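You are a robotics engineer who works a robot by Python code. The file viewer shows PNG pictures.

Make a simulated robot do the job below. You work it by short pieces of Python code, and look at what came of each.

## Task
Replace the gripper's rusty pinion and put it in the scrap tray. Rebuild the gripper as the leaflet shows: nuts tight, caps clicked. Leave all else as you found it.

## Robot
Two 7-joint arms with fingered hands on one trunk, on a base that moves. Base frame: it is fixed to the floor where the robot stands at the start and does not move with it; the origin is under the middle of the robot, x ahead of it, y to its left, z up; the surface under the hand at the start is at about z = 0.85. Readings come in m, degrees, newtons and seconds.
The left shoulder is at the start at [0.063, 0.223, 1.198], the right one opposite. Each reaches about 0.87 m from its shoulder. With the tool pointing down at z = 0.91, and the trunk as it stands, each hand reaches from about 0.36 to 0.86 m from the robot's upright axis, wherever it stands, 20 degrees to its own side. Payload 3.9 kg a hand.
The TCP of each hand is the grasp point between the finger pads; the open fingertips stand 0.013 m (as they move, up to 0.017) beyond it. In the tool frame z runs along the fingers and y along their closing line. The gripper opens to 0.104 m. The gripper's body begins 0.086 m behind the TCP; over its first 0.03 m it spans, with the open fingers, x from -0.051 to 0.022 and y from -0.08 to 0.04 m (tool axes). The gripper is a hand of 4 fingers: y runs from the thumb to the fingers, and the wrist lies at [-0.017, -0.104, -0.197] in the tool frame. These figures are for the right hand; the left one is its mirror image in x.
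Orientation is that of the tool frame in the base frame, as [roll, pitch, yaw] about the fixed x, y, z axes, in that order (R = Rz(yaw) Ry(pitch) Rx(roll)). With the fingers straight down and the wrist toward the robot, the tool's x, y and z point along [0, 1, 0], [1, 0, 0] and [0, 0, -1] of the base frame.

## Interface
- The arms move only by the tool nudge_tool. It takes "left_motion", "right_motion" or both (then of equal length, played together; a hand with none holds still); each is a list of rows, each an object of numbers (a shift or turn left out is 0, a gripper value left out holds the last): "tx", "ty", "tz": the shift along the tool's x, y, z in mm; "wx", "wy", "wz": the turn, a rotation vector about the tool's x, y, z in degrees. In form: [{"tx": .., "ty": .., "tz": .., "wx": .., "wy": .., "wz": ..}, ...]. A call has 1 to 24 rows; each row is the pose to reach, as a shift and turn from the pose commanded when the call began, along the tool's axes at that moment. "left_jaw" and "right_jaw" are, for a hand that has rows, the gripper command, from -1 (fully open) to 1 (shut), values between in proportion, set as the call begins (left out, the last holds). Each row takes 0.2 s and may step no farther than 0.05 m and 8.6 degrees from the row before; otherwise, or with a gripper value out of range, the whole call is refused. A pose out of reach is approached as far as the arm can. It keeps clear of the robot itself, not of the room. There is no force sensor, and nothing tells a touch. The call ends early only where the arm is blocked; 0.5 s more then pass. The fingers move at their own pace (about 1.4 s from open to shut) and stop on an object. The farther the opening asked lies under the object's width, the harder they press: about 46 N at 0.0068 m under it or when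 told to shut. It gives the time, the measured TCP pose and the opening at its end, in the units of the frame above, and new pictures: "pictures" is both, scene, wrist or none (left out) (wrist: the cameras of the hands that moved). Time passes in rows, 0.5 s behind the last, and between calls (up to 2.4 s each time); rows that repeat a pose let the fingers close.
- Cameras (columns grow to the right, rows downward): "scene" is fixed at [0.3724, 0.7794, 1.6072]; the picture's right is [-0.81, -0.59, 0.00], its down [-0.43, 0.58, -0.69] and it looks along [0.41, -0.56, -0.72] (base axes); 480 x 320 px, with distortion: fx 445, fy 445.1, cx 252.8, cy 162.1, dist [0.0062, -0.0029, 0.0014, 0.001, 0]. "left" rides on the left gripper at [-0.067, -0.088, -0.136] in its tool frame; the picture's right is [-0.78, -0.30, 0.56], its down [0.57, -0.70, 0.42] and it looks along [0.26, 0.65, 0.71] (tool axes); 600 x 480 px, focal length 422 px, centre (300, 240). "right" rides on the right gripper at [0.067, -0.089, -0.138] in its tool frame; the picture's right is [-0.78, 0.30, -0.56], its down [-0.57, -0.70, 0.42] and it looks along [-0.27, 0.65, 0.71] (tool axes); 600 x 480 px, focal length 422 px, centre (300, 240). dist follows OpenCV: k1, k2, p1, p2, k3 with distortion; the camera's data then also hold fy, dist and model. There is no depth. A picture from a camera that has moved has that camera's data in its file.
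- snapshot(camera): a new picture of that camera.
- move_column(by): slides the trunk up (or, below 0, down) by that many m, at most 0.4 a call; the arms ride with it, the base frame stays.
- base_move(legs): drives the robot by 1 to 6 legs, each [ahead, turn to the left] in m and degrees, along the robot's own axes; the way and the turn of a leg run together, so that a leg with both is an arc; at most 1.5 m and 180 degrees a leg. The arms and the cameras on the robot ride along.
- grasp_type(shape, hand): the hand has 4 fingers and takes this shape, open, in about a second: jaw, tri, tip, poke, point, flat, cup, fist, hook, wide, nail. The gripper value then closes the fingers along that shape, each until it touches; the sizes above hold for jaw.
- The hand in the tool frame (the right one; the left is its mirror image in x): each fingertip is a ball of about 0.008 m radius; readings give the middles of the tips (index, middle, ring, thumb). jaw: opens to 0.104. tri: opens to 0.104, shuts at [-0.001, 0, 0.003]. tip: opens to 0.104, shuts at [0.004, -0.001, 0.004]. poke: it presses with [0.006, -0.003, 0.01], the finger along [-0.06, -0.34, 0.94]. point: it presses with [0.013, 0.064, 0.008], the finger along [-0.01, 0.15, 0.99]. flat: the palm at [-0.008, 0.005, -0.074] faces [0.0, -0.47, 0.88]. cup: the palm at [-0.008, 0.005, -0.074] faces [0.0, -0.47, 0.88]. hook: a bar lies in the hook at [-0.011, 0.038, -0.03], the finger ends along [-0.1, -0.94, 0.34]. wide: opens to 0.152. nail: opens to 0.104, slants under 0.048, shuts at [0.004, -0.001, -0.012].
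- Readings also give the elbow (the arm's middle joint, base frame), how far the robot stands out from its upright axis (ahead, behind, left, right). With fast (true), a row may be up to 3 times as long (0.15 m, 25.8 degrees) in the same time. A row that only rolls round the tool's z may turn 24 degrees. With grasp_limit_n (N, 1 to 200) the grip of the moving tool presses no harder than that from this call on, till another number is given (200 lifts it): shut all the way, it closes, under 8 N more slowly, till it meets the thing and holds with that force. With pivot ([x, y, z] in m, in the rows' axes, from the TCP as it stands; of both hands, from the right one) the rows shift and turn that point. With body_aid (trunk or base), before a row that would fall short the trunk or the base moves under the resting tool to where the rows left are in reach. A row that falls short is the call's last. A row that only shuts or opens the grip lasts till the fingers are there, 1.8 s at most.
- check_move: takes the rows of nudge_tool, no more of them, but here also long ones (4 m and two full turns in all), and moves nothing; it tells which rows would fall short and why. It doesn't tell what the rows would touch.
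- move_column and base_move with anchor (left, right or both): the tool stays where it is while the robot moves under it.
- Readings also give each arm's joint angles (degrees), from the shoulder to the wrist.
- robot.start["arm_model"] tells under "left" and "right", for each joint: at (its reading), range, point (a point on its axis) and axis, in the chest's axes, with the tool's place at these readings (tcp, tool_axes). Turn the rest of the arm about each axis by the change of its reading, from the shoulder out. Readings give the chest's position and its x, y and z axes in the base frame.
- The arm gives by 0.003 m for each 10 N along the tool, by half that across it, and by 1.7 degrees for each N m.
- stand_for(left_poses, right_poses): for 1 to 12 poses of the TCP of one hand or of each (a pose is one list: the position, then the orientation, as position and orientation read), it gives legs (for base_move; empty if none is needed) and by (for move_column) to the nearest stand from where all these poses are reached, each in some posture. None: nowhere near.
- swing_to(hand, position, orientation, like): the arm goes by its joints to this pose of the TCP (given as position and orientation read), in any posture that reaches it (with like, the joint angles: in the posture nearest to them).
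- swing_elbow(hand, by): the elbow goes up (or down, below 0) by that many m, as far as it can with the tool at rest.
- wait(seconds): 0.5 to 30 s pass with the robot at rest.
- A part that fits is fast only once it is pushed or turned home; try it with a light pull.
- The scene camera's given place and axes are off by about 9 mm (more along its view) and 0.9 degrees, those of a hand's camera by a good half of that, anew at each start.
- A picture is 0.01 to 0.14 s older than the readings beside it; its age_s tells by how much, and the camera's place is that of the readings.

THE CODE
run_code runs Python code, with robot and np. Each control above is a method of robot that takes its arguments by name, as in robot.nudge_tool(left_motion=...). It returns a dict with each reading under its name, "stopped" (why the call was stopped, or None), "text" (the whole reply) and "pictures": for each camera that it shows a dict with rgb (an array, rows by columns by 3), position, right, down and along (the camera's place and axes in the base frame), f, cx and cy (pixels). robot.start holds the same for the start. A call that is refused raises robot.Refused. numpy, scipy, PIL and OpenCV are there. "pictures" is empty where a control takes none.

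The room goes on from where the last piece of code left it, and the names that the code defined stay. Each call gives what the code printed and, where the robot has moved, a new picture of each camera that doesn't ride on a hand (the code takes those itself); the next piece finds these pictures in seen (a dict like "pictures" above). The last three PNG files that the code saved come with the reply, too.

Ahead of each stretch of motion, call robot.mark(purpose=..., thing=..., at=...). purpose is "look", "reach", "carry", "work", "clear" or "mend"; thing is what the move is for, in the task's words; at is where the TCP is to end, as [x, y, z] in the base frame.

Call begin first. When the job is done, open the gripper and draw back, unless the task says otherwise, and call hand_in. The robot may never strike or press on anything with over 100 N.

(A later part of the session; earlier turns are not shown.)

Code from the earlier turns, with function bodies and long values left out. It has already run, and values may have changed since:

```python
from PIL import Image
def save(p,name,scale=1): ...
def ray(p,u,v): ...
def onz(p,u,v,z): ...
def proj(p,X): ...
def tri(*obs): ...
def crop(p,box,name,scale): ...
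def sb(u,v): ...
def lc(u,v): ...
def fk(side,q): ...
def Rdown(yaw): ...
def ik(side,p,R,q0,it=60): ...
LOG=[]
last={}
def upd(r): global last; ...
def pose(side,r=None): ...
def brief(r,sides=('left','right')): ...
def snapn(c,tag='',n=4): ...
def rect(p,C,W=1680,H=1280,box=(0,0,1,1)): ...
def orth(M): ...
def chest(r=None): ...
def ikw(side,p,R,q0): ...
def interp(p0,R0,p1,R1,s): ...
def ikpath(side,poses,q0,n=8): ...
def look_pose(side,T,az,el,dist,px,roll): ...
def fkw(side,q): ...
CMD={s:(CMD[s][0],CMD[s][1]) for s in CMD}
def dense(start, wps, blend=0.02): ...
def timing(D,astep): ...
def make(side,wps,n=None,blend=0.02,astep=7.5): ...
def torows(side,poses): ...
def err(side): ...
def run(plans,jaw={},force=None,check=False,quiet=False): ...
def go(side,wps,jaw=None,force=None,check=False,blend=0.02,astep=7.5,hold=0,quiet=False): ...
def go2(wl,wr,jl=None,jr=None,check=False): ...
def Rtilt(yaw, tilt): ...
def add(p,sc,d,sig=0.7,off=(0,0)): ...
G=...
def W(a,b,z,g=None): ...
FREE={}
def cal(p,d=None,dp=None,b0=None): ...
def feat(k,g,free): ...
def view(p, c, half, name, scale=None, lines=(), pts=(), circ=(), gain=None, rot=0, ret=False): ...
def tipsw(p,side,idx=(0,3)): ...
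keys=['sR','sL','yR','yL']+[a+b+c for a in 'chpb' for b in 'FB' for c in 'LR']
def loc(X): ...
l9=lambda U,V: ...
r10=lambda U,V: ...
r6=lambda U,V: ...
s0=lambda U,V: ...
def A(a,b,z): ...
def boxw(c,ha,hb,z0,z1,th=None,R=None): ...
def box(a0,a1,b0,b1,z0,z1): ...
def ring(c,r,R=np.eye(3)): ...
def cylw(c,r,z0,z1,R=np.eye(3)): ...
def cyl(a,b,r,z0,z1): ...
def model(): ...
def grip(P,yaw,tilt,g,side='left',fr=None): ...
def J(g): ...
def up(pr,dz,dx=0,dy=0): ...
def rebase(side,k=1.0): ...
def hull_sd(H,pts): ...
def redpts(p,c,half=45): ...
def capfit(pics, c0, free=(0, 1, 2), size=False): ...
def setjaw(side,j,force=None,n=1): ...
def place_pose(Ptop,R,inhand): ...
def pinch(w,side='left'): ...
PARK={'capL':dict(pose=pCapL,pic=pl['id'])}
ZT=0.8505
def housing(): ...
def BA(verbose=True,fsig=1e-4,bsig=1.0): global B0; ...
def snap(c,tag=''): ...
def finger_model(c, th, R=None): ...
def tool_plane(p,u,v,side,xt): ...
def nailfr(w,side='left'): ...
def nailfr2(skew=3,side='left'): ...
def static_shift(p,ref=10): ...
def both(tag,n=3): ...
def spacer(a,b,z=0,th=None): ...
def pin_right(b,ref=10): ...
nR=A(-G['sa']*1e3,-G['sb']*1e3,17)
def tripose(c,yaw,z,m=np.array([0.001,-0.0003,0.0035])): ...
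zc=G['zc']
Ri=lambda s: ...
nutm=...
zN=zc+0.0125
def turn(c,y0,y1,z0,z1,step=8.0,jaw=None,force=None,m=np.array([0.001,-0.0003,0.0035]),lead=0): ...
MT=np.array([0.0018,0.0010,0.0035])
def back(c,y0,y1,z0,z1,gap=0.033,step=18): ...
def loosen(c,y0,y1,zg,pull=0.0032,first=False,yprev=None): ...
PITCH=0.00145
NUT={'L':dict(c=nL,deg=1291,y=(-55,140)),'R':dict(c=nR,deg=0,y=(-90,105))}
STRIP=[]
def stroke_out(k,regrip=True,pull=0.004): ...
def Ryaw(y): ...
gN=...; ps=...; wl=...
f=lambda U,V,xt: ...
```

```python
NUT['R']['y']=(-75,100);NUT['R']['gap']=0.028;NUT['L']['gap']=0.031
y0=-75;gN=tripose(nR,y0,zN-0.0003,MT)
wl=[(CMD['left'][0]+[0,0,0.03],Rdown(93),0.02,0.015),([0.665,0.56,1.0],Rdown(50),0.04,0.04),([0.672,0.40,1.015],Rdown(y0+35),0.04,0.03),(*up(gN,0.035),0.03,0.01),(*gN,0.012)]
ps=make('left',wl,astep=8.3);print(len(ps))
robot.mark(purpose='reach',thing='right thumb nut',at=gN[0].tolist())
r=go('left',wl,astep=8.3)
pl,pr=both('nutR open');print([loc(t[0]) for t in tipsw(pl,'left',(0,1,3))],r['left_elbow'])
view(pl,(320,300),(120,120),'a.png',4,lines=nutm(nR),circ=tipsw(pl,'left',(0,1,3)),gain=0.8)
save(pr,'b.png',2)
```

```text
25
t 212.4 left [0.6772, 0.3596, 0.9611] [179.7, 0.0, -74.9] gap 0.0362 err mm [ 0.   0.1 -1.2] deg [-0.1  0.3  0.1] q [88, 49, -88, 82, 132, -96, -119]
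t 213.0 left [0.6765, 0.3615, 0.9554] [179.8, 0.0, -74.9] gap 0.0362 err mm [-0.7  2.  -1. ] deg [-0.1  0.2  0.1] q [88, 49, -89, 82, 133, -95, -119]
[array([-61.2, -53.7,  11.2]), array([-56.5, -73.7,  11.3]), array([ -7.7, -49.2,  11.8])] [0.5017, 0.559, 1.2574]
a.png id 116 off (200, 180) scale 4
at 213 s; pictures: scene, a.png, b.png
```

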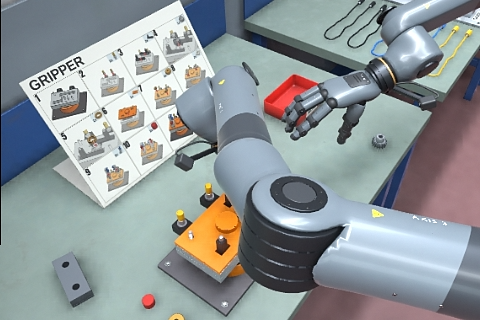

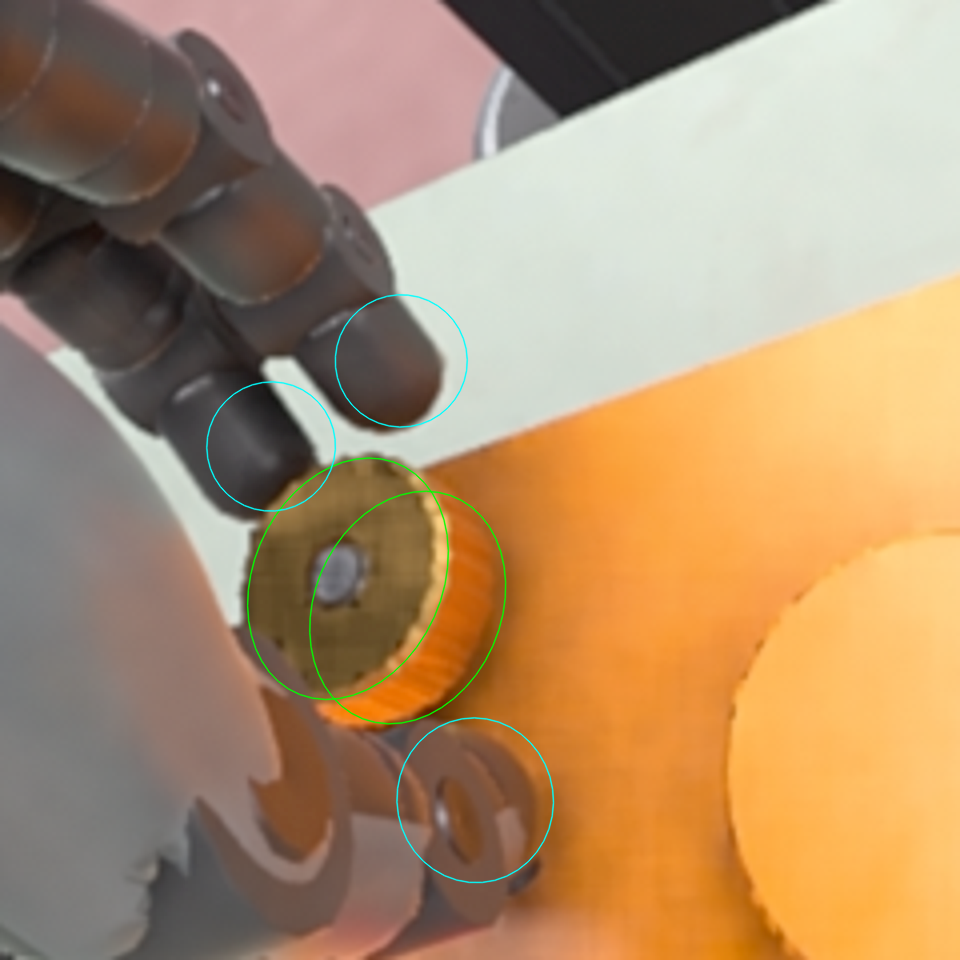

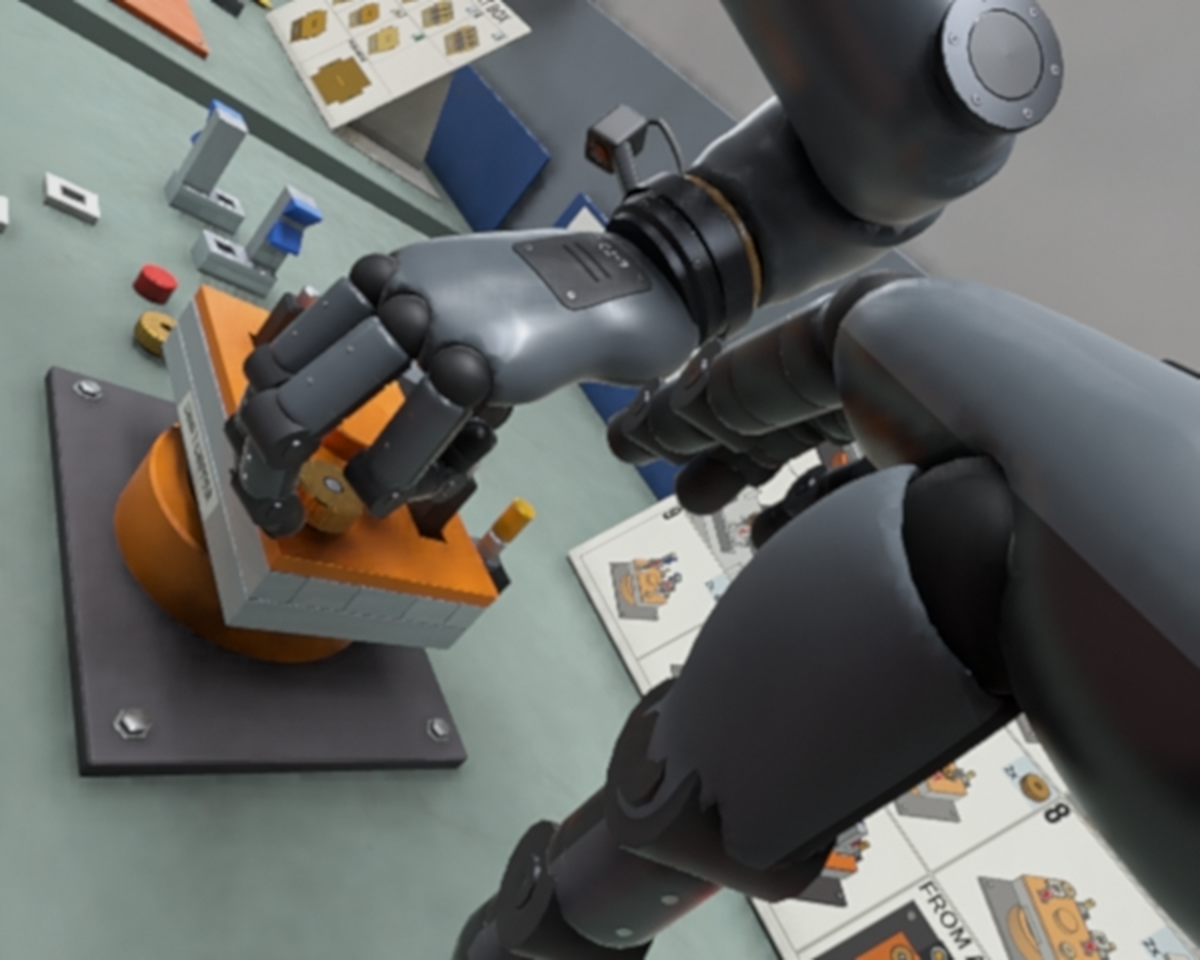

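```python
def stroke_out(k,regrip=True,pull=0.004,F=30):
    N=NUT[k];c=N['c'];y0,y1=N['y'];zg=zN+PITCH*N['deg']/360-0.0003
    if regrip: back(c,y1,y0,min(CMD['left'][0][2]-0.0035,zg+0.002),zg,gap=N['gap'])
    r=run({'left':[CMD['left']]},{'left':1},F,quiet=True);z_g=r['left_position'][2]
    r=turn(c,y0,y1,zg,zg+pull+PITCH*(y1-y0)/360,8.5,m=MT);N['deg']+=y1-y0
    pl,pr=both('nut stroke',2);ez=err('left')[0][2]
    STRIP.append(np.vstack([view(pl,(295,325),(50,50),'',4,gain=0.8,ret=True),view(pr,c+[0,0,0.005],(40,40),'',5,lines=nutm(c,1e3*PITCH*N['deg']/360),gain=0.7,ret=True)]))
    Image.fromarray(np.hstack(STRIP[-4:])).save('a.png')
    print('== deg',N['deg'],'ez',round(ez,1),'rise',round((r['left_position'][2]-z_g)*1e3,1),'gap',r['left_finger_gap'])
    return ez
STRIP=[]
robot.mark(purpose='work',thing='right thumb nut',at=gN[0].tolist())
ez=stroke_out('R',regrip=False,pull=0.0005)
save(LOG[-1],'b.png',1.5)
if not last['stopped'] and 0.012<last['left_finger_gap']<0.023 and np.abs(err('left')[0]).max()<3.5:
    for i in range(2):
        ez=stroke_out('R',pull=0.0005)
        if last['stopped']: break
```

```text
t 219.4 left [0.6757, 0.3572, 0.9566] [-180.0, 0.0, 100.0] gap 0.0177 err mm [-0.3  1.7 -1. ] deg [-0.  0.  0.] q [93, 72, -109, 134, 42, -65, 108]
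 id 118 off (245, 275) scale 4
 id 119 off (131, 197) scale 5
== deg 175 ez -1.0 rise 1.5 gap 0.0177
t 223.5 left [0.6782, 0.3595, 0.9567] [-180.0, 0.0, -74.9] gap 0.0277 err mm [ 1.   0.  -0.4] deg [ 0.  -0.   0.1] q [87, 49, -86, 82, 131, -96, -118]
t 229.4 left [0.6743, 0.3566, 0.9577] [-180.0, 0.5, 99.8] gap 0.0175 err mm [-1.7  1.1 -0.6] deg [-0.5 -0.1 -0.2] q [93, 73, -109, 134, 41, -65, 108]
 id 120 off (245, 275) scale 4
 id 121 off (132, 198) scale 5
== deg 350 ez -0.6 rise 1.4 gap 0.0175
t 233.6 left [0.6769, 0.3603, 0.9578] [179.8, 0.0, -74.6] gap 0.0284 err mm [-0.3  0.8  0. ] deg [-0.1  0.2  0.4] q [87, 49, -86, 82, 131, -96, -118]
t 239.6 left [0.675, 0.3559, 0.9594] [-179.9, 0.1, 100.1] gap 0.0186 err mm [-1.   0.4  0.4] deg [-0.1  0.1  0.1] q [92, 72, -108, 134, 42, -66, 107]
 id 122 off (245, 275) scale 4
 id 123 off (132, 198) scale 5
== deg 525 ez 0.4 rise 2.9 gap 0.0186
at 240 s; pictures: scene, b.png, a.png
```

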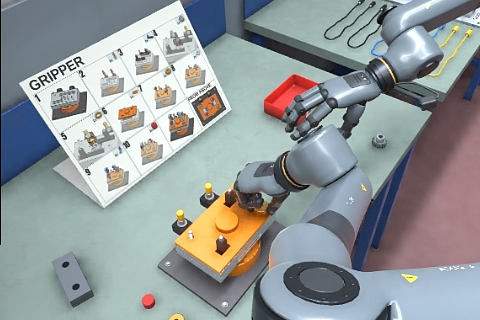

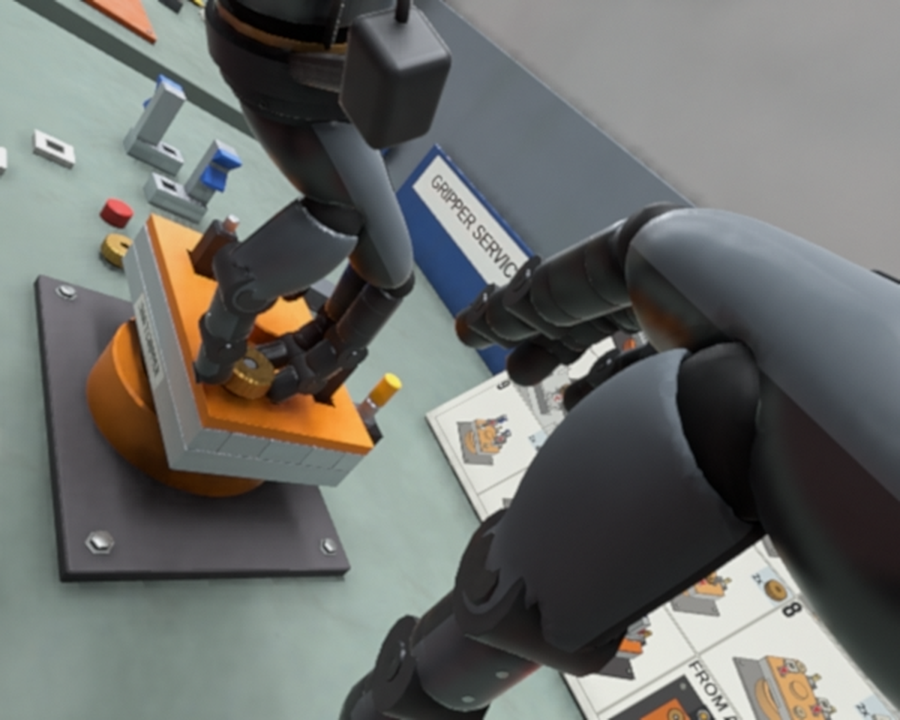

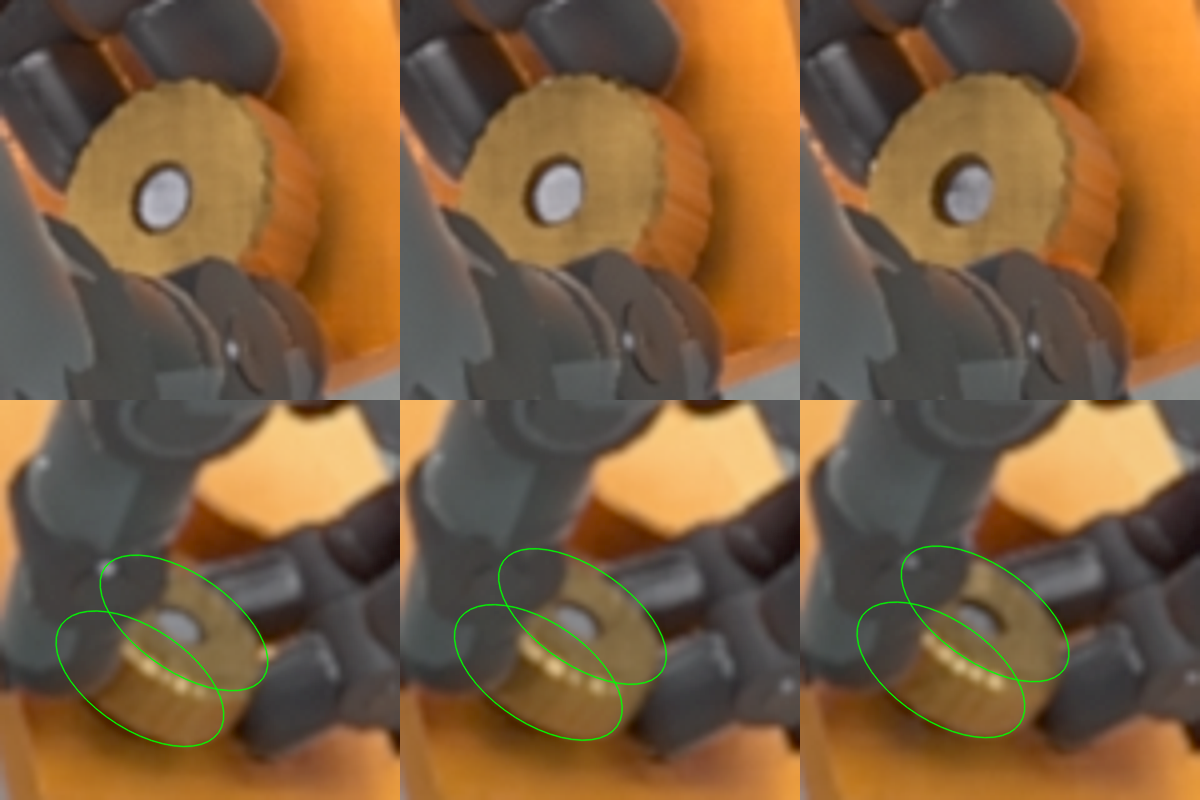

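```python
STRIP=[]
for i in range(4):
    ez=stroke_out('R',pull=0.004)
    if ez>-2.0 or last['stopped']: break
```

```text
t 243.7 left [0.6784, 0.3611, 0.9587] [180.0, 0.0, -75.2] gap 0.03 err mm [1.2 1.6 0.2] deg [-0.   0.  -0.2] q [86, 49, -85, 82, 130, -97, -118]
t 249.7 left [0.6758, 0.3536, 0.9582] [-179.8, 0.5, 100.1] gap 0.0202 err mm [-0.2 -1.9 -5. ] deg [-0.5  0.1  0.1] q [91, 73, -106, 134, 42, -66, 107]
observer shift [ 0.4854 -0.6707] 0.9770287549311011
 id 124 off (245, 275) scale 4
 id 125 off (131, 197) scale 5
== deg 700 ez -5.0 rise -0.2 gap 0.0202
t 253.4 left [0.6771, 0.3599, 0.9594] [-179.8, 0.1, -74.7] gap 0.0237 err mm [-0.1  0.4  0.2] deg [ 0.1 -0.2  0.3] q [87, 49, -86, 82, 131, -96, -118]
t 259.1 left [0.6746, 0.3578, 0.9618] [-179.9, 0.1, 99.9] gap 0.017 err mm [-1.4  2.3 -2.1] deg [-0.1  0.1 -0.1] q [94, 73, -110, 135, 42, -65, 107]
 id 126 off (245, 275) scale 4
 id 127 off (131, 198) scale 5
== deg 875 ez -2.1 rise 3.6 gap 0.017
t 262.5 left [0.6773, 0.3601, 0.9595] [179.8, 0.0, -75.1] gap 0.0283 err mm [ 0.1  0.6 -0.4] deg [-0.1  0.2 -0.1] q [87, 49, -86, 82, 131, -96, -118]
t 268.7 left [0.6754, 0.3551, 0.9608] [-180.0, 0.3, 100.2] gap 0.0162 err mm [-0.6 -0.4 -3.8] deg [-0.3 -0.1  0.2] q [93, 72, -109, 134, 42, -65, 108]
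observer shift [ 0.6727 -0.4529] 0.9773922665516607
 id 128 off (245, 275) scale 4
 id 129 off (131, 197) scale 5
== deg 1050 ez -3.8 rise 1.8 gap 0.0162
t 272.3 left [0.6771, 0.359, 0.9601] [179.8, 0.0, -74.9] gap 0.0299 err mm [-0.1 -0.5 -0.5] deg [-0.1  0.2  0.1] q [87, 49, -86, 82, 132, -97, -118]
t 278.0 left [0.6762, 0.3564, 0.9612] [179.9, 0.2, 100.0] gap 0.0172 err mm [ 0.2  0.9 -4.1] deg [-0.2 -0.1  0. ] q [94, 73, -109, 134, 42, -65, 108]
 id 130 off (245, 275) scale 4
 id 131 off (131, 197) scale 5
== deg 1225 ez -4.1 rise 1.4 gap 0.0172
at 278 s; pictures: scene, a.png
```

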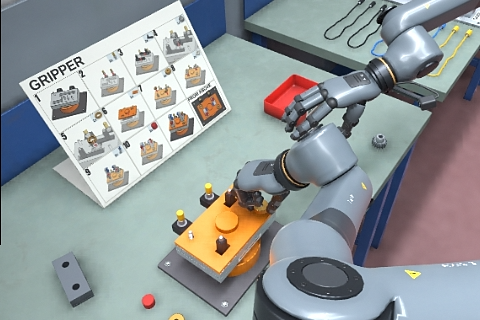

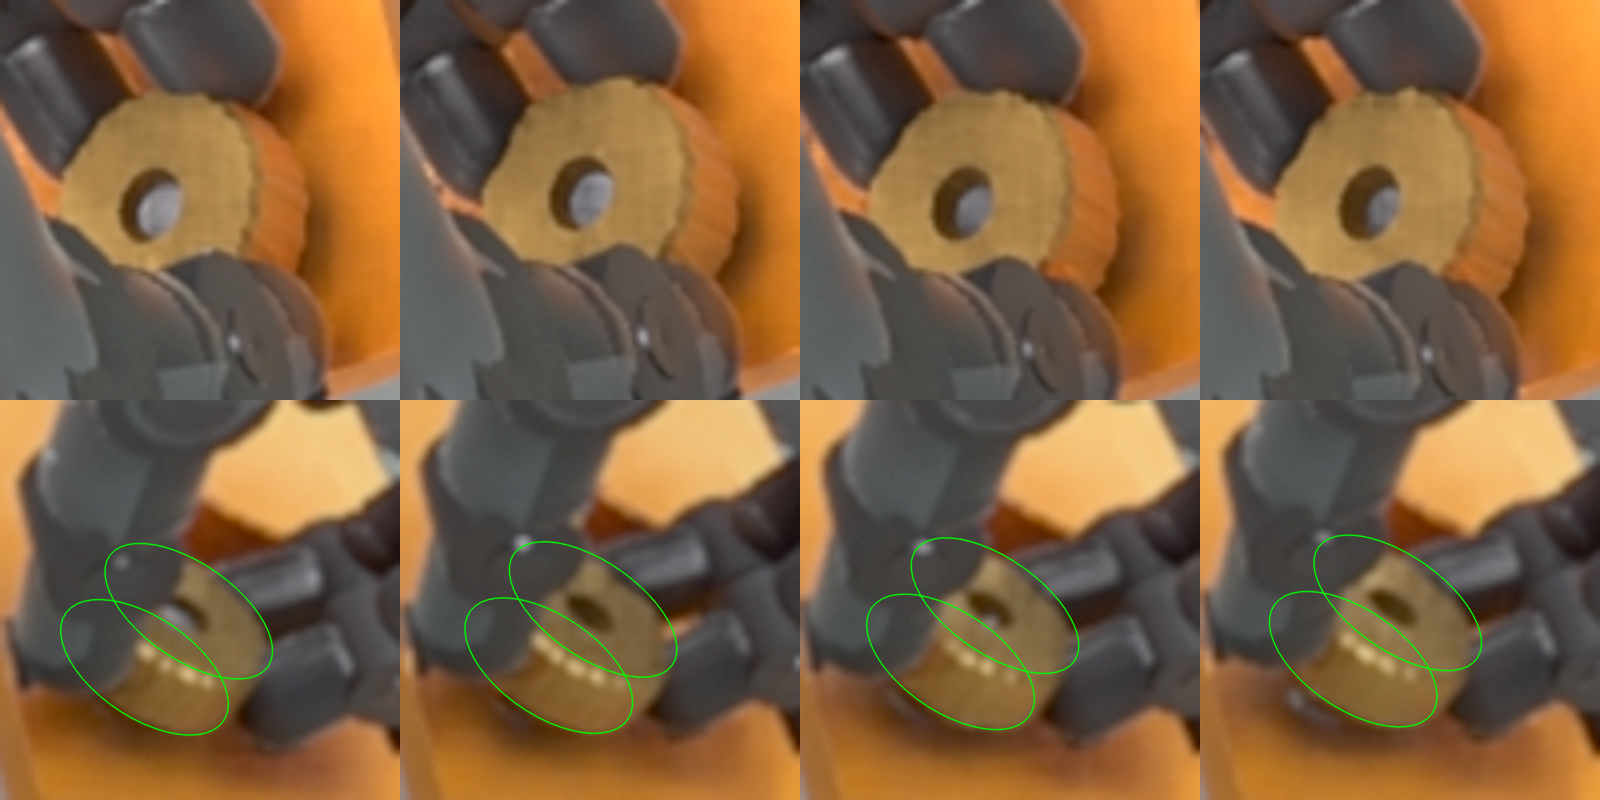

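```python
STRIP=[];NUT['R']['gap']=0.031;NUT['R']['deg']-=100
for i in range(2):
    ez=stroke_out('R',pull=0.004)
    if ez>-2.0 or last['stopped']: break
```

```text
t 281.4 left [0.6773, 0.3607, 0.9604] [179.8, -0.1, -74.7] gap 0.0325 err mm [ 0.1  1.2 -0.5] deg [-0.1  0.2  0.3] q [87, 49, -86, 82, 131, -96, -118]
t 287.6 left [0.6743, 0.3545, 0.9619] [-179.8, 0.5, 100.0] gap 0.017 err mm [-1.7 -1.  -3.7] deg [-0.5  0.1 -0. ] q [94, 73, -108, 135, 43, -65, 107]
observer shift [-0.0924 -1.1349] 0.9780115681380354
 id 132 off (245, 275) scale 4
 id 133 off (130, 197) scale 5
== deg 1300 ez -3.7 rise 0.8 gap 0.017
t 291.1 left [0.6773, 0.3597, 0.9608] [179.9, -0.2, -74.9] gap 0.0308 err mm [ 0.1  0.2 -0.8] deg [-0.2  0.   0.1] q [87, 49, -86, 82, 132, -96, -118]
t 297.3 left [0.675, 0.3558, 0.9653] [-179.9, 0.2, 100.1] gap 0.0185 err mm [-1.   0.3 -1. ] deg [-0.2  0.1  0.1] q [94, 73, -108, 135, 43, -65, 107]
 id 134 off (245, 275) scale 4
 id 135 off (131, 197) scale 5
== deg 1475 ez -1.0 rise 4.1 gap 0.0185
at 297 s; pictures: scene, a.png
```

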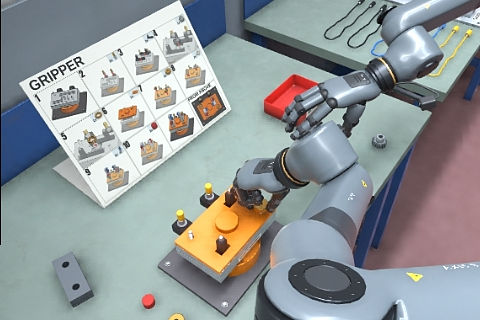

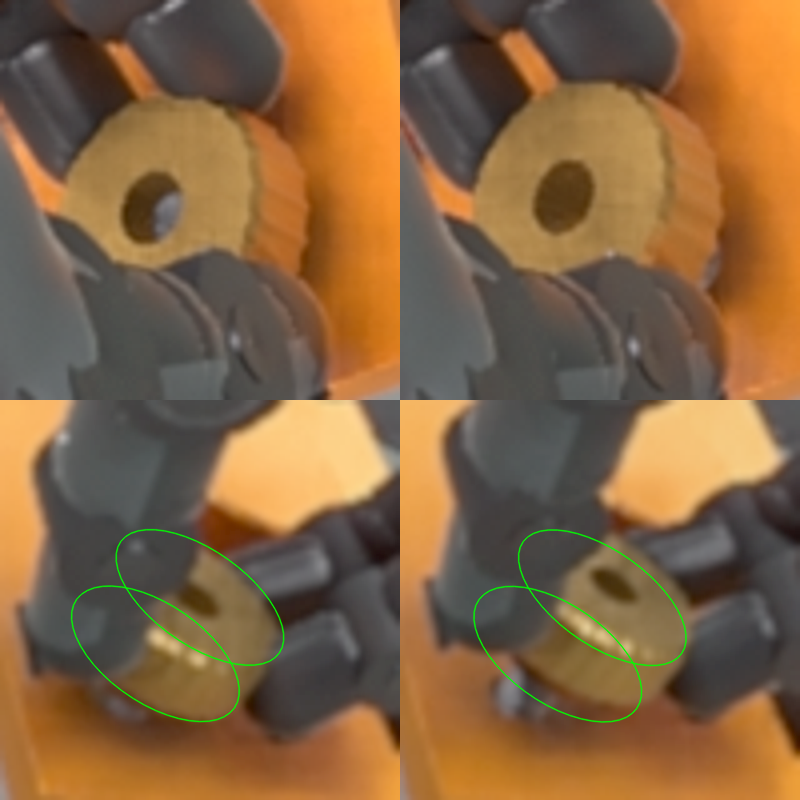

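```python
p0=CMD['left'];top=tripose(nR,92,zc+0.04,MT)
robot.mark(purpose='carry',thing='right thumb nut',at=top[0].tolist())
r=go('left',[(*top,0.0035)]);print(r['left_fingertips'])
pl,pr=both('nutR off',2)
view(pr,nR+[0,0,0.012],(45,45),'b.png',9,lines=nutm(nR,28),gain=0.6)
if abs(err('left')[0][2])<2.5 and r['left_finger_gap']>0.012:
    pNR=tripose([0.615,0.588],95,ZT+0.0122,MT)
    wl=[([0.668,0.375,1.003],CMD['left'][1],0.02,0.015),([0.62,0.56,1.0],pNR[1],0.035,0.035),(*up(pNR,0.016),0.025,0.008),(*pNR,0.006)]
    r=go('left',wl,check=True)
    if 'every row is in reach' in r['text']:
        robot.mark(purpose='carry',thing='right thumb nut',at=pNR[0].tolist())
        r=go('left',wl);print(r['left_fingertips'],r['left_elbow'])
        p0=snapn('left','nutR down',2)
        m=cylw([0.617,0.588,ZT],13.7,5,16.5)
        view(p0,(310,320),(75,90),'a.png',5,lines=m,gain=0.8)
```

```text
t 299.2 left [0.6764, 0.3555, 0.9827] [-179.8, 0.1, 92.3] gap 0.0192 err mm [ 0.7 -0.2 -1.5] deg [-0.1  0.2  0.3] q [95, 77, -108, 136, 45, -60, 98]
[[-0.0084, 0.0169, 0.0033], [0.0101, 0.018, 0.0041], [0.0299, -0.0042, -0.0638], [-0.0002, -0.0183, 0.0028]]
b.png id 137 off (132, 186) scale 9
[15] every row is in reach
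left fingertips at the last pose, as now bent (base frame): [[0.631, 0.581, 0.863], [0.631, 0.6, 0.862], [0.607, 0.617, 0.93], [0.596, 0.586, 0.864]]
t 302.5 left [0.6131, 0.587, 0.8663] [-180.0, 0.1, 94.8] gap 0.0197 err mm [-1.1  0.9  0.1] deg [-0.1 -0.  -0.2] q [79, 106, -127, 128, 10, -28, 97]
[[-0.0077, 0.0181, 0.0031], [0.0101, 0.018, 0.0041], [0.0299, -0.0042, -0.0638], [-0.0007, -0.018, 0.0019]] [0.2666, 0.7189, 1.2852]
a.png id 138 off (235, 230) scale 5
at 303 s; pictures: scene, b.png, a.png
```

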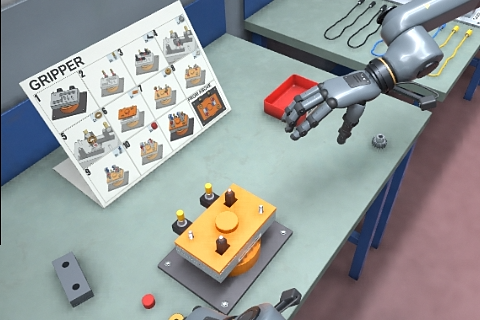

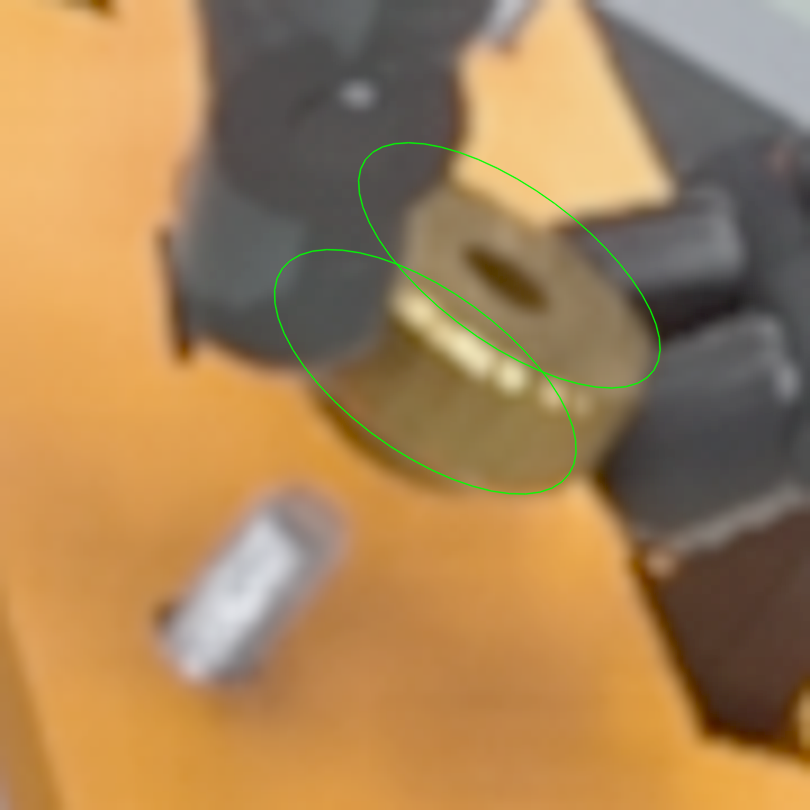

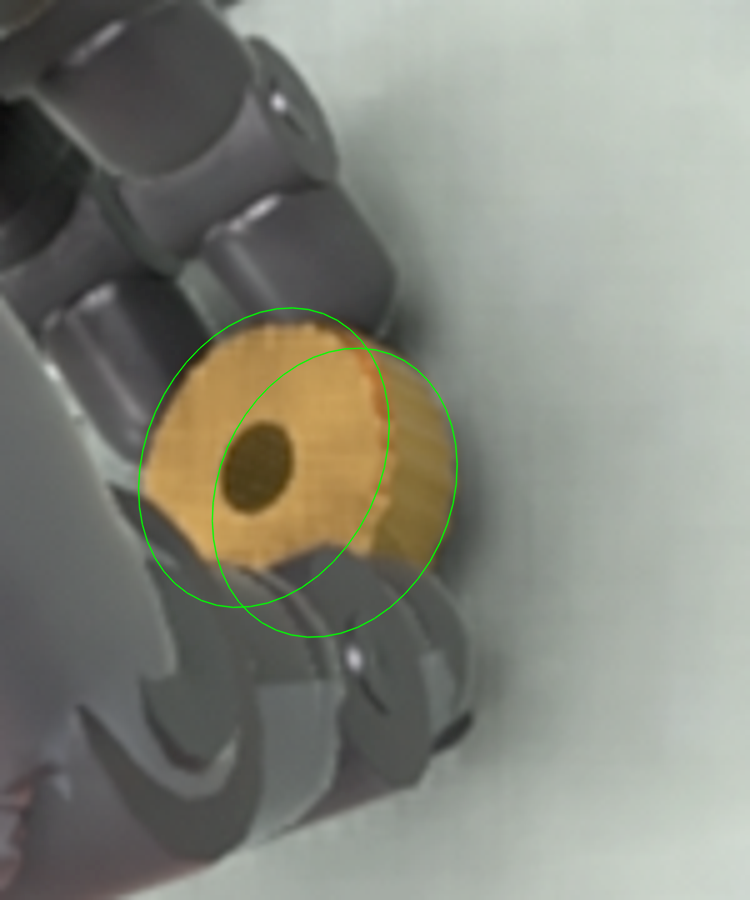

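```python
robot.mark(purpose='clear',thing='right thumb nut',at=pNR[0].tolist())
setjaw('left',J(0.036))
pl,pr=both('nutR released');PARK['nutR']=dict(pose=pNR,pic=pl['id'])
view(pl,(310,320),(75,90),'c.png',5,lines=cylw([0.6165,0.588,ZT],13.7,5,16.5),gain=0.8)
MC=np.array([0.0015,0.0,0.0035])
gC=tripose(A(0,0,0),90+G['th'],zc+0.0112,MC)
wl=[(*up(CMD['left'],0.035),0.02,0.015),([0.625,0.56,1.01],gC[1],0.04,0.04),(*up(gC,0.06),0.035,0.015),(*up(gC,0.02),0.02,0.004),(*gC,0.008)]
r=go('left',wl,check=True)
if 'every row is in reach' in r['text']:
    robot.mark(purpose='reach',thing='cover',at=gC[0].tolist())
    ps=make('left',wl)
    r=run({'left':ps[:3]},quiet=True) if False else None
    go('left',wl,jaw=J(0.048))
    pl,pr=both('cover open');print([loc(t[0]) for t in tipsw(pl,'left',(0,1,3))],last['left_elbow'])
    m=cyl(0,0,21,0,12)+housing()
    view(pl,(350,260),(230,220),'a.png',3,lines=m,circ=tipsw(pl,'left',(0,1,3)),gain=0.9,pts=[feat(k,G,FREE) for k in keys])
    view(pr,A(0,0,15),70,'b.png',8,lines=m,circ=tipsw(pr,'left',(0,1,3)),gain=0.7)
```

```text
t 303.9 left [0.6132, 0.587, 0.8662] [-180.0, 0.1, 94.8] gap 0.0378 err mm [-1.   0.9  0. ] deg [-0.1 -0.  -0.2] q [79, 106, -127, 128, 10, -28, 97]
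  tips [-0.0089, 0.0261, 0.004] [0.0003, -0.0271, 0.0027]
c.png id 139 off (235, 230) scale 5
[15] every row is in reach
left fingertips at the last pose, as now bent (base frame): [[0.737, 0.408, 0.951], [0.737, 0.428, 0.951], [0.704, 0.447, 1.01], [0.684, 0.417, 0.952]]
t 307.4 left [0.7102, 0.4178, 0.9544] [-179.9, 0.0, 89.2] gap 0.0475 err mm [-0.8  2.2 -1. ] deg [ 0.   0.1 -0.2] q [87, 82, -106, 128, 42, -50, 86]
[array([ 31.2, -10.2,   9.6]), array([30.9, 11.1, 10.4]), array([-34.1,   0.9,  10.3])] [0.3901, 0.679, 1.2831]
a.png id 141 off (120, 40) scale 3
b.png id 142 off (112, 136) scale 8
at 307 s; pictures: scene, c.png, a.png, b.png
```

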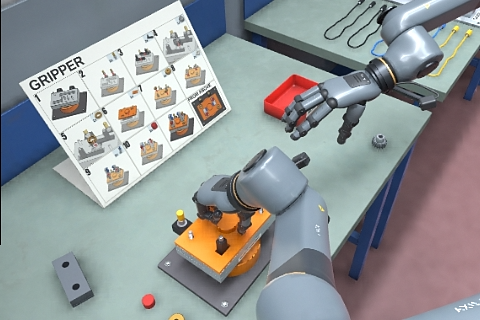

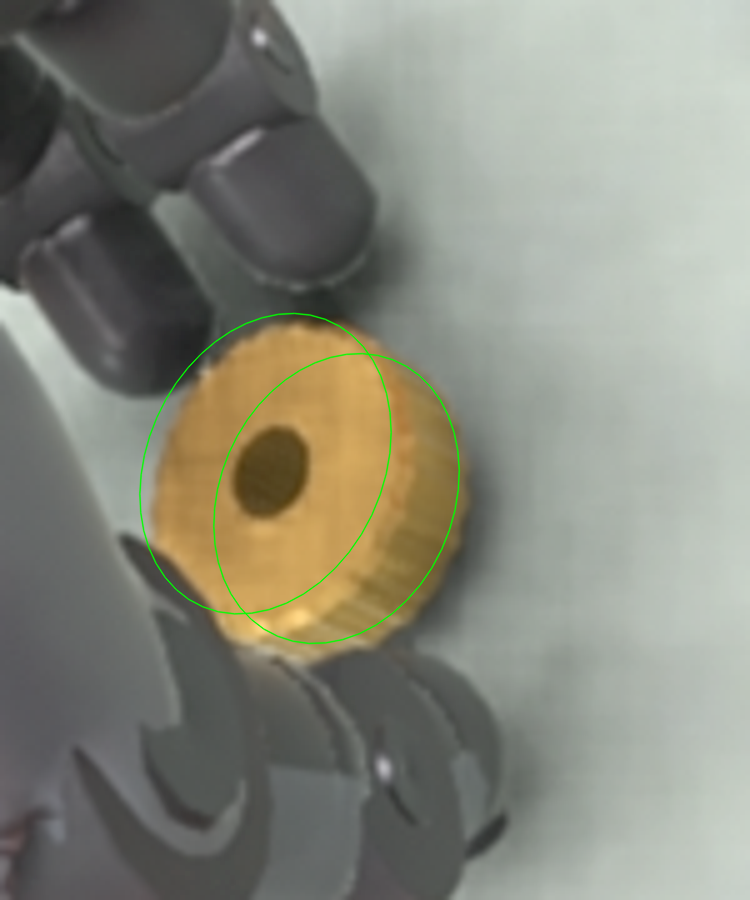

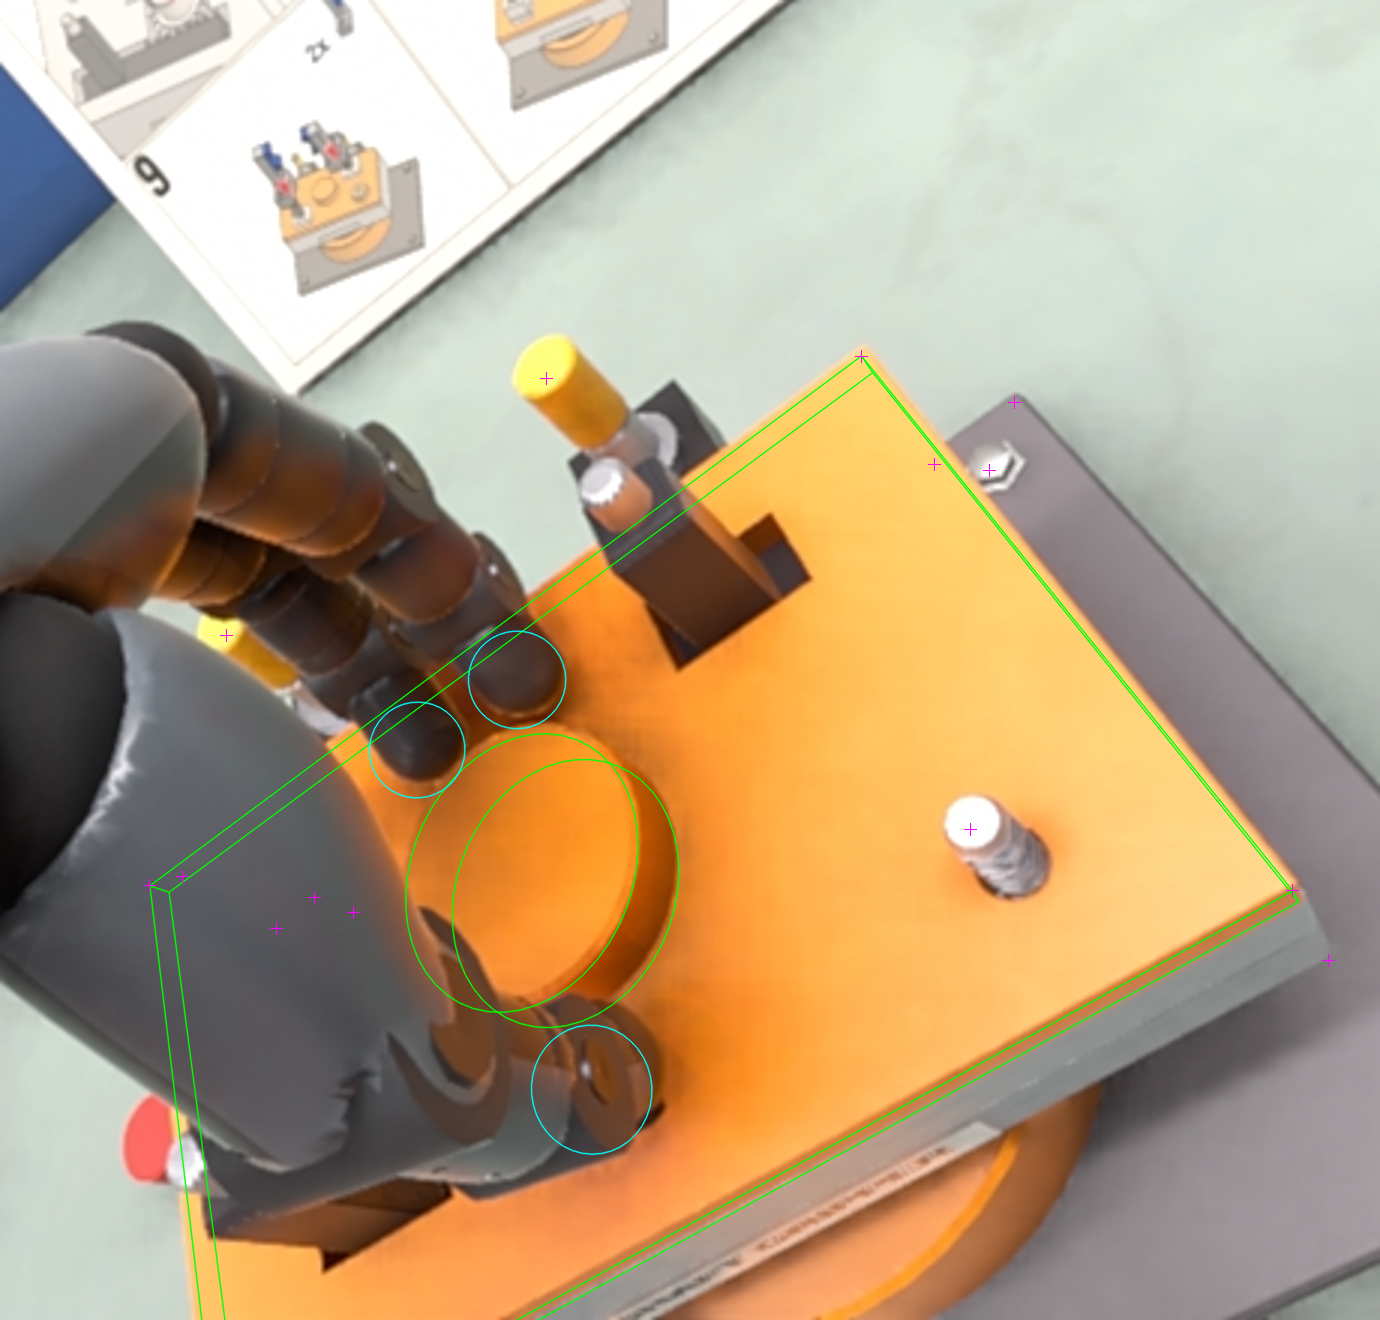

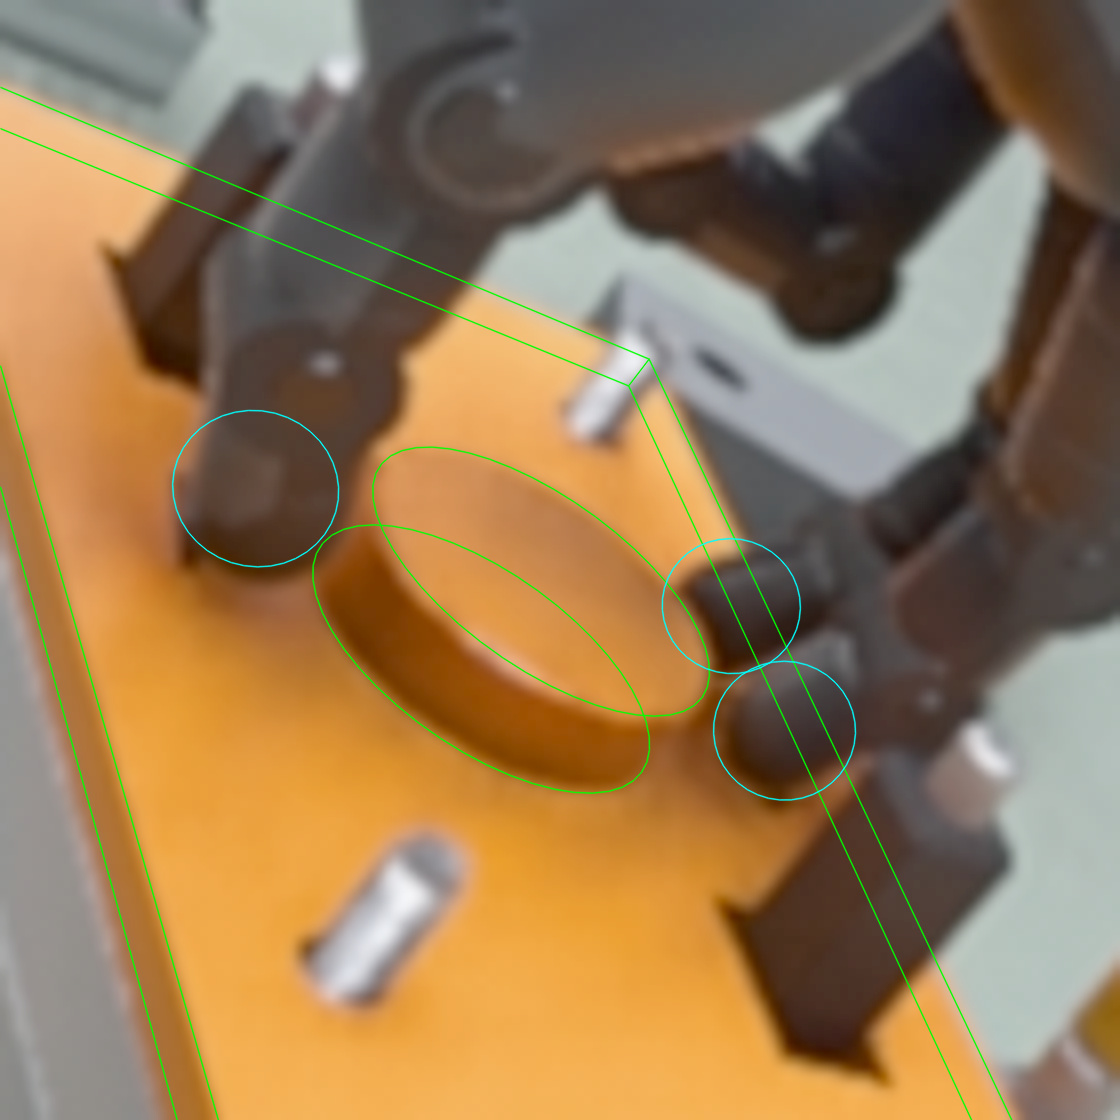

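```python
import inspect
print(pose('left'), CMD['left'])
print(PARK)
print(MT,MC)
```

```text
(array([0.7102, 0.4178, 0.9544]), array([[ 0.014 ,  0.9999, -0.0017],
       [ 0.9999, -0.014 ,  0.    ],
       [ 0.    , -0.0017, -1.    ]])) (array([0.711 , 0.4156, 0.9554]), array([[ 0.0108,  0.9999,  0.    ],
       [ 0.9999, -0.0108, -0.    ],
       [-0.    ,  0.    , -1.    ]]))
{'capL': {'pose': (array([0.7007, 0.6492, 0.8658]), array([[ 0.7322,  0.1287,  0.6688],
       [ 0.1948, -0.9805, -0.0247],
       [ 0.6526,  0.1484, -0.743 ]])), 'pic': 19}, 'capR': {'pose': (array([0.77  , 0.587 , 0.8647]), array([[ 0.9967,  0.0563, -0.0576],
       [ 0.0553, -0.9983, -0.0194],
       [-0.0586,  0.0162, -0.9981]])), 'pic': 26, 'top': array([0.7638, 0.5887, 0.8651])}, 'fingL': {'pose': (array([0.782 , 0.725 , 0.9232]), array([[-0.2409,  0.97  ,  0.032 ],
       [ 0.9705,  0.241 , -0.0009],
       [-0.0086,  0.0308, -0.9995]])), 'pic': 34}, 'fingR': {'pose': (array([0.745 , 0.81  , 0.9235]), array([[-0.2578,  0.9657,  0.032 ],
       [ 0.9662,  0.2579, -0.0003],
       [-0.0086,  0.0308, -0.9995]])), 'pic': 41}, 'spL': {'pose': (array([0.605 , 0.672 , 0.8543]), array([[-0.0937,  0.9956,  0.0022],
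       [ 0.9942,  0.0937, -0.0523],
       [-0.0523, -0.0027, -0.9986]])), 'pic': 70, 'c': array([0.6057, 0.6677, 0.8505]), 'th': -1.0}, 'spR': {'pose': (array([0.665 , 0.722 , 0.8527]), array([[ 0.995 ,  0.085 , -0.0523],
       [ 0.085 , -0.9964, -0.0017],
       [-0.0523, -0.0027, -0.9986]])), 'pic': 77, 'c': array([0.6587, 0.7218, 0.8505]), 'th': -1.0}, 'nutL': {'pose': (array([0.6912, 0.5861, 0.8658]), array([[-0.0872,  0.9962,  0.    ],
       [ 0.9962,  0.0872,  0.    ],
       [-0.    ,  0.    , -1.    ]])), 'pic': 114, 'c': array([0.6945, 0.5871, 0.867 ])}, 'nutR': {'pose': (array([0.6142, 0.5861, 0.8662]), array([[-0.0872,  0.9962,  0.    ],
       [ 0.9962,  0.0872,  0.    ],
       [-0.    ,  0.    , -1.    ]])), 'pic': 139}}
[0.0018 0.001  0.0035] [0.0015 0.     0.0035]
at 307 s; pictures: none, as the robot has not moved
```

```python
robot.mark(purpose='reach',thing='cover',at=gC[0].tolist())
setjaw('left',1,force=30,n=2)
pl,pr=both('cover_grip',2)
print(last['left_finger_gap'],tipsw(pl,'left',[0,1,3]) if True else '')
view(pl,A(0,0,8),90,'a.png',scale=5)
view(pr,A(0,0,8),90,'b.png',scale=5)
```

```text
t 308.3 left [0.7104, 0.4177, 0.9544] [-179.8, 0.0, 89.2] gap 0.0377 err mm [-0.6  2.1 -1. ] deg [ 0.   0.2 -0.2] q [87, 82, -106, 128, 42, -50, 86]
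  tips [-0.009, 0.0261, 0.0042] [-0.0002, -0.0273, 0.0017]
0.0377 [(array([0.7364, 0.4083, 0.9501]), 0.008), (array([0.7366, 0.4286, 0.9504]), 0.008), (array([0.6831, 0.4179, 0.9528]), 0.008)]
a.png id 143 off (207, 242) scale 5
b.png id 144 off (88, 121) scale 5
at 308 s; pictures: scene, a.png, b.png
```

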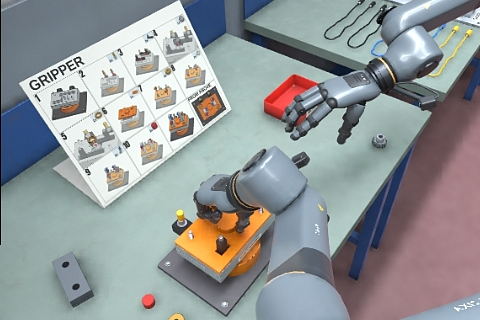

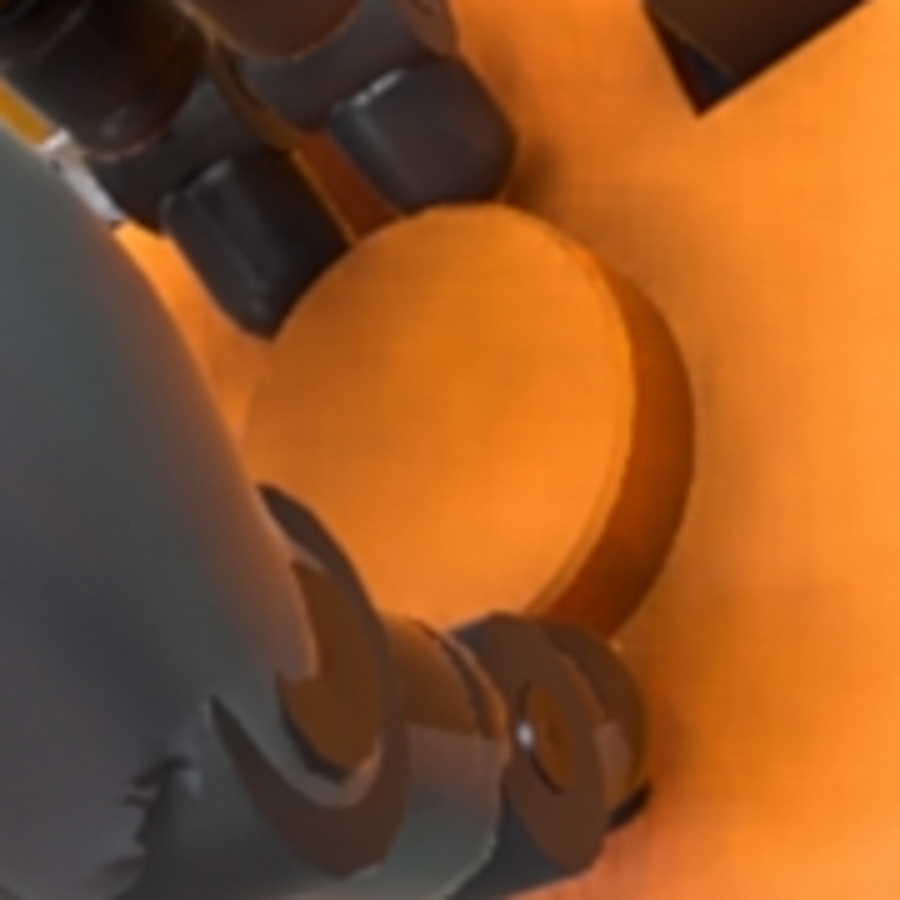

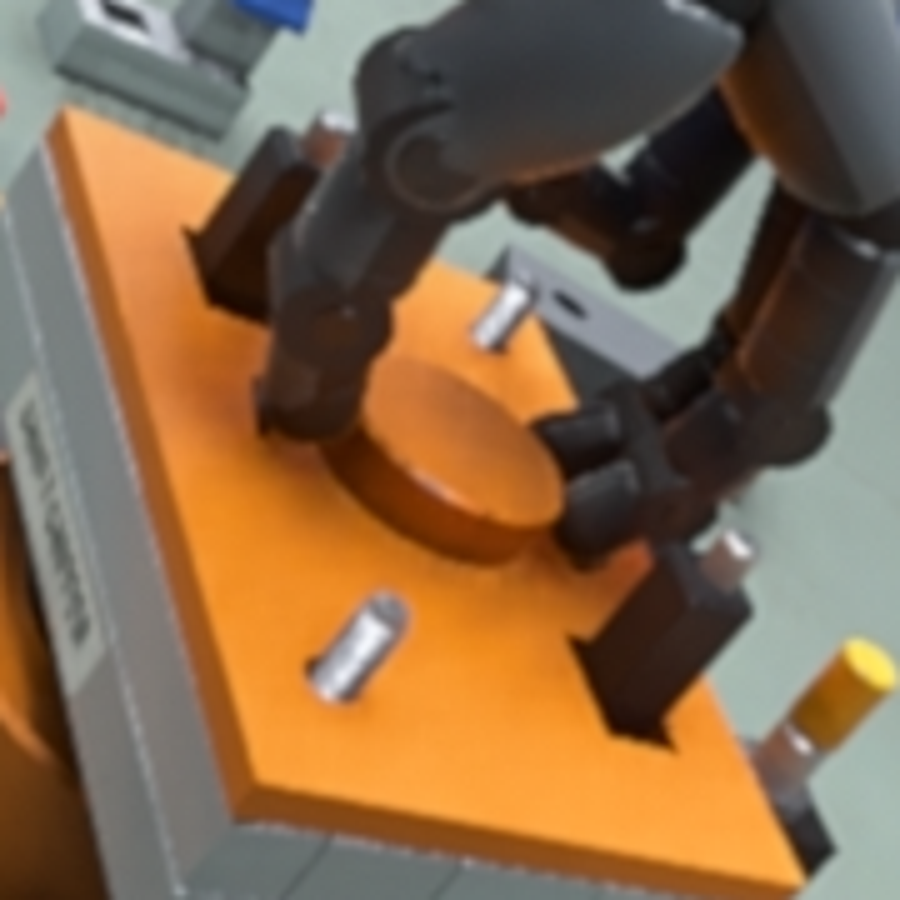

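```python
COVER_REF=(pl,pr,pose('left'),CMD['left'])
g0=CMD['left']
robot.mark(purpose='carry',thing='cover',at=(g0[0]+[0,0,0.012]).tolist())
go('left',[(*up(g0,0.012),0.003)])
pl,pr=both('cover_lift',2)
print(last['left_finger_gap'],last['left_fingertips'])
view(pl,(300,240),(300,240),'a.png',scale=2)
view(pr,A(0,0,8),110,'b.png',scale=4)
```

```text
t 309.6 left [0.7102, 0.4169, 0.9675] [-179.9, 0.0, 89.2] gap 0.0308 err mm [-0.8  1.3  0.1] deg [ 0.   0.1 -0.2] q [88, 83, -105, 129, 44, -51, 85]
observer shift [ 0.5213 -0.0976] 0.9864989966485491
0.0308 [[-0.0081, 0.0238, 0.0039], [0.0114, 0.0243, 0.0031], [0.0299, -0.0051, -0.0644], [0.0001, -0.0262, 0.0027]]
a.png id 145 off (0, 0) scale 2
b.png id 146 off (67, 102) scale 4
at 310 s; pictures: scene, a.png, b.png
```

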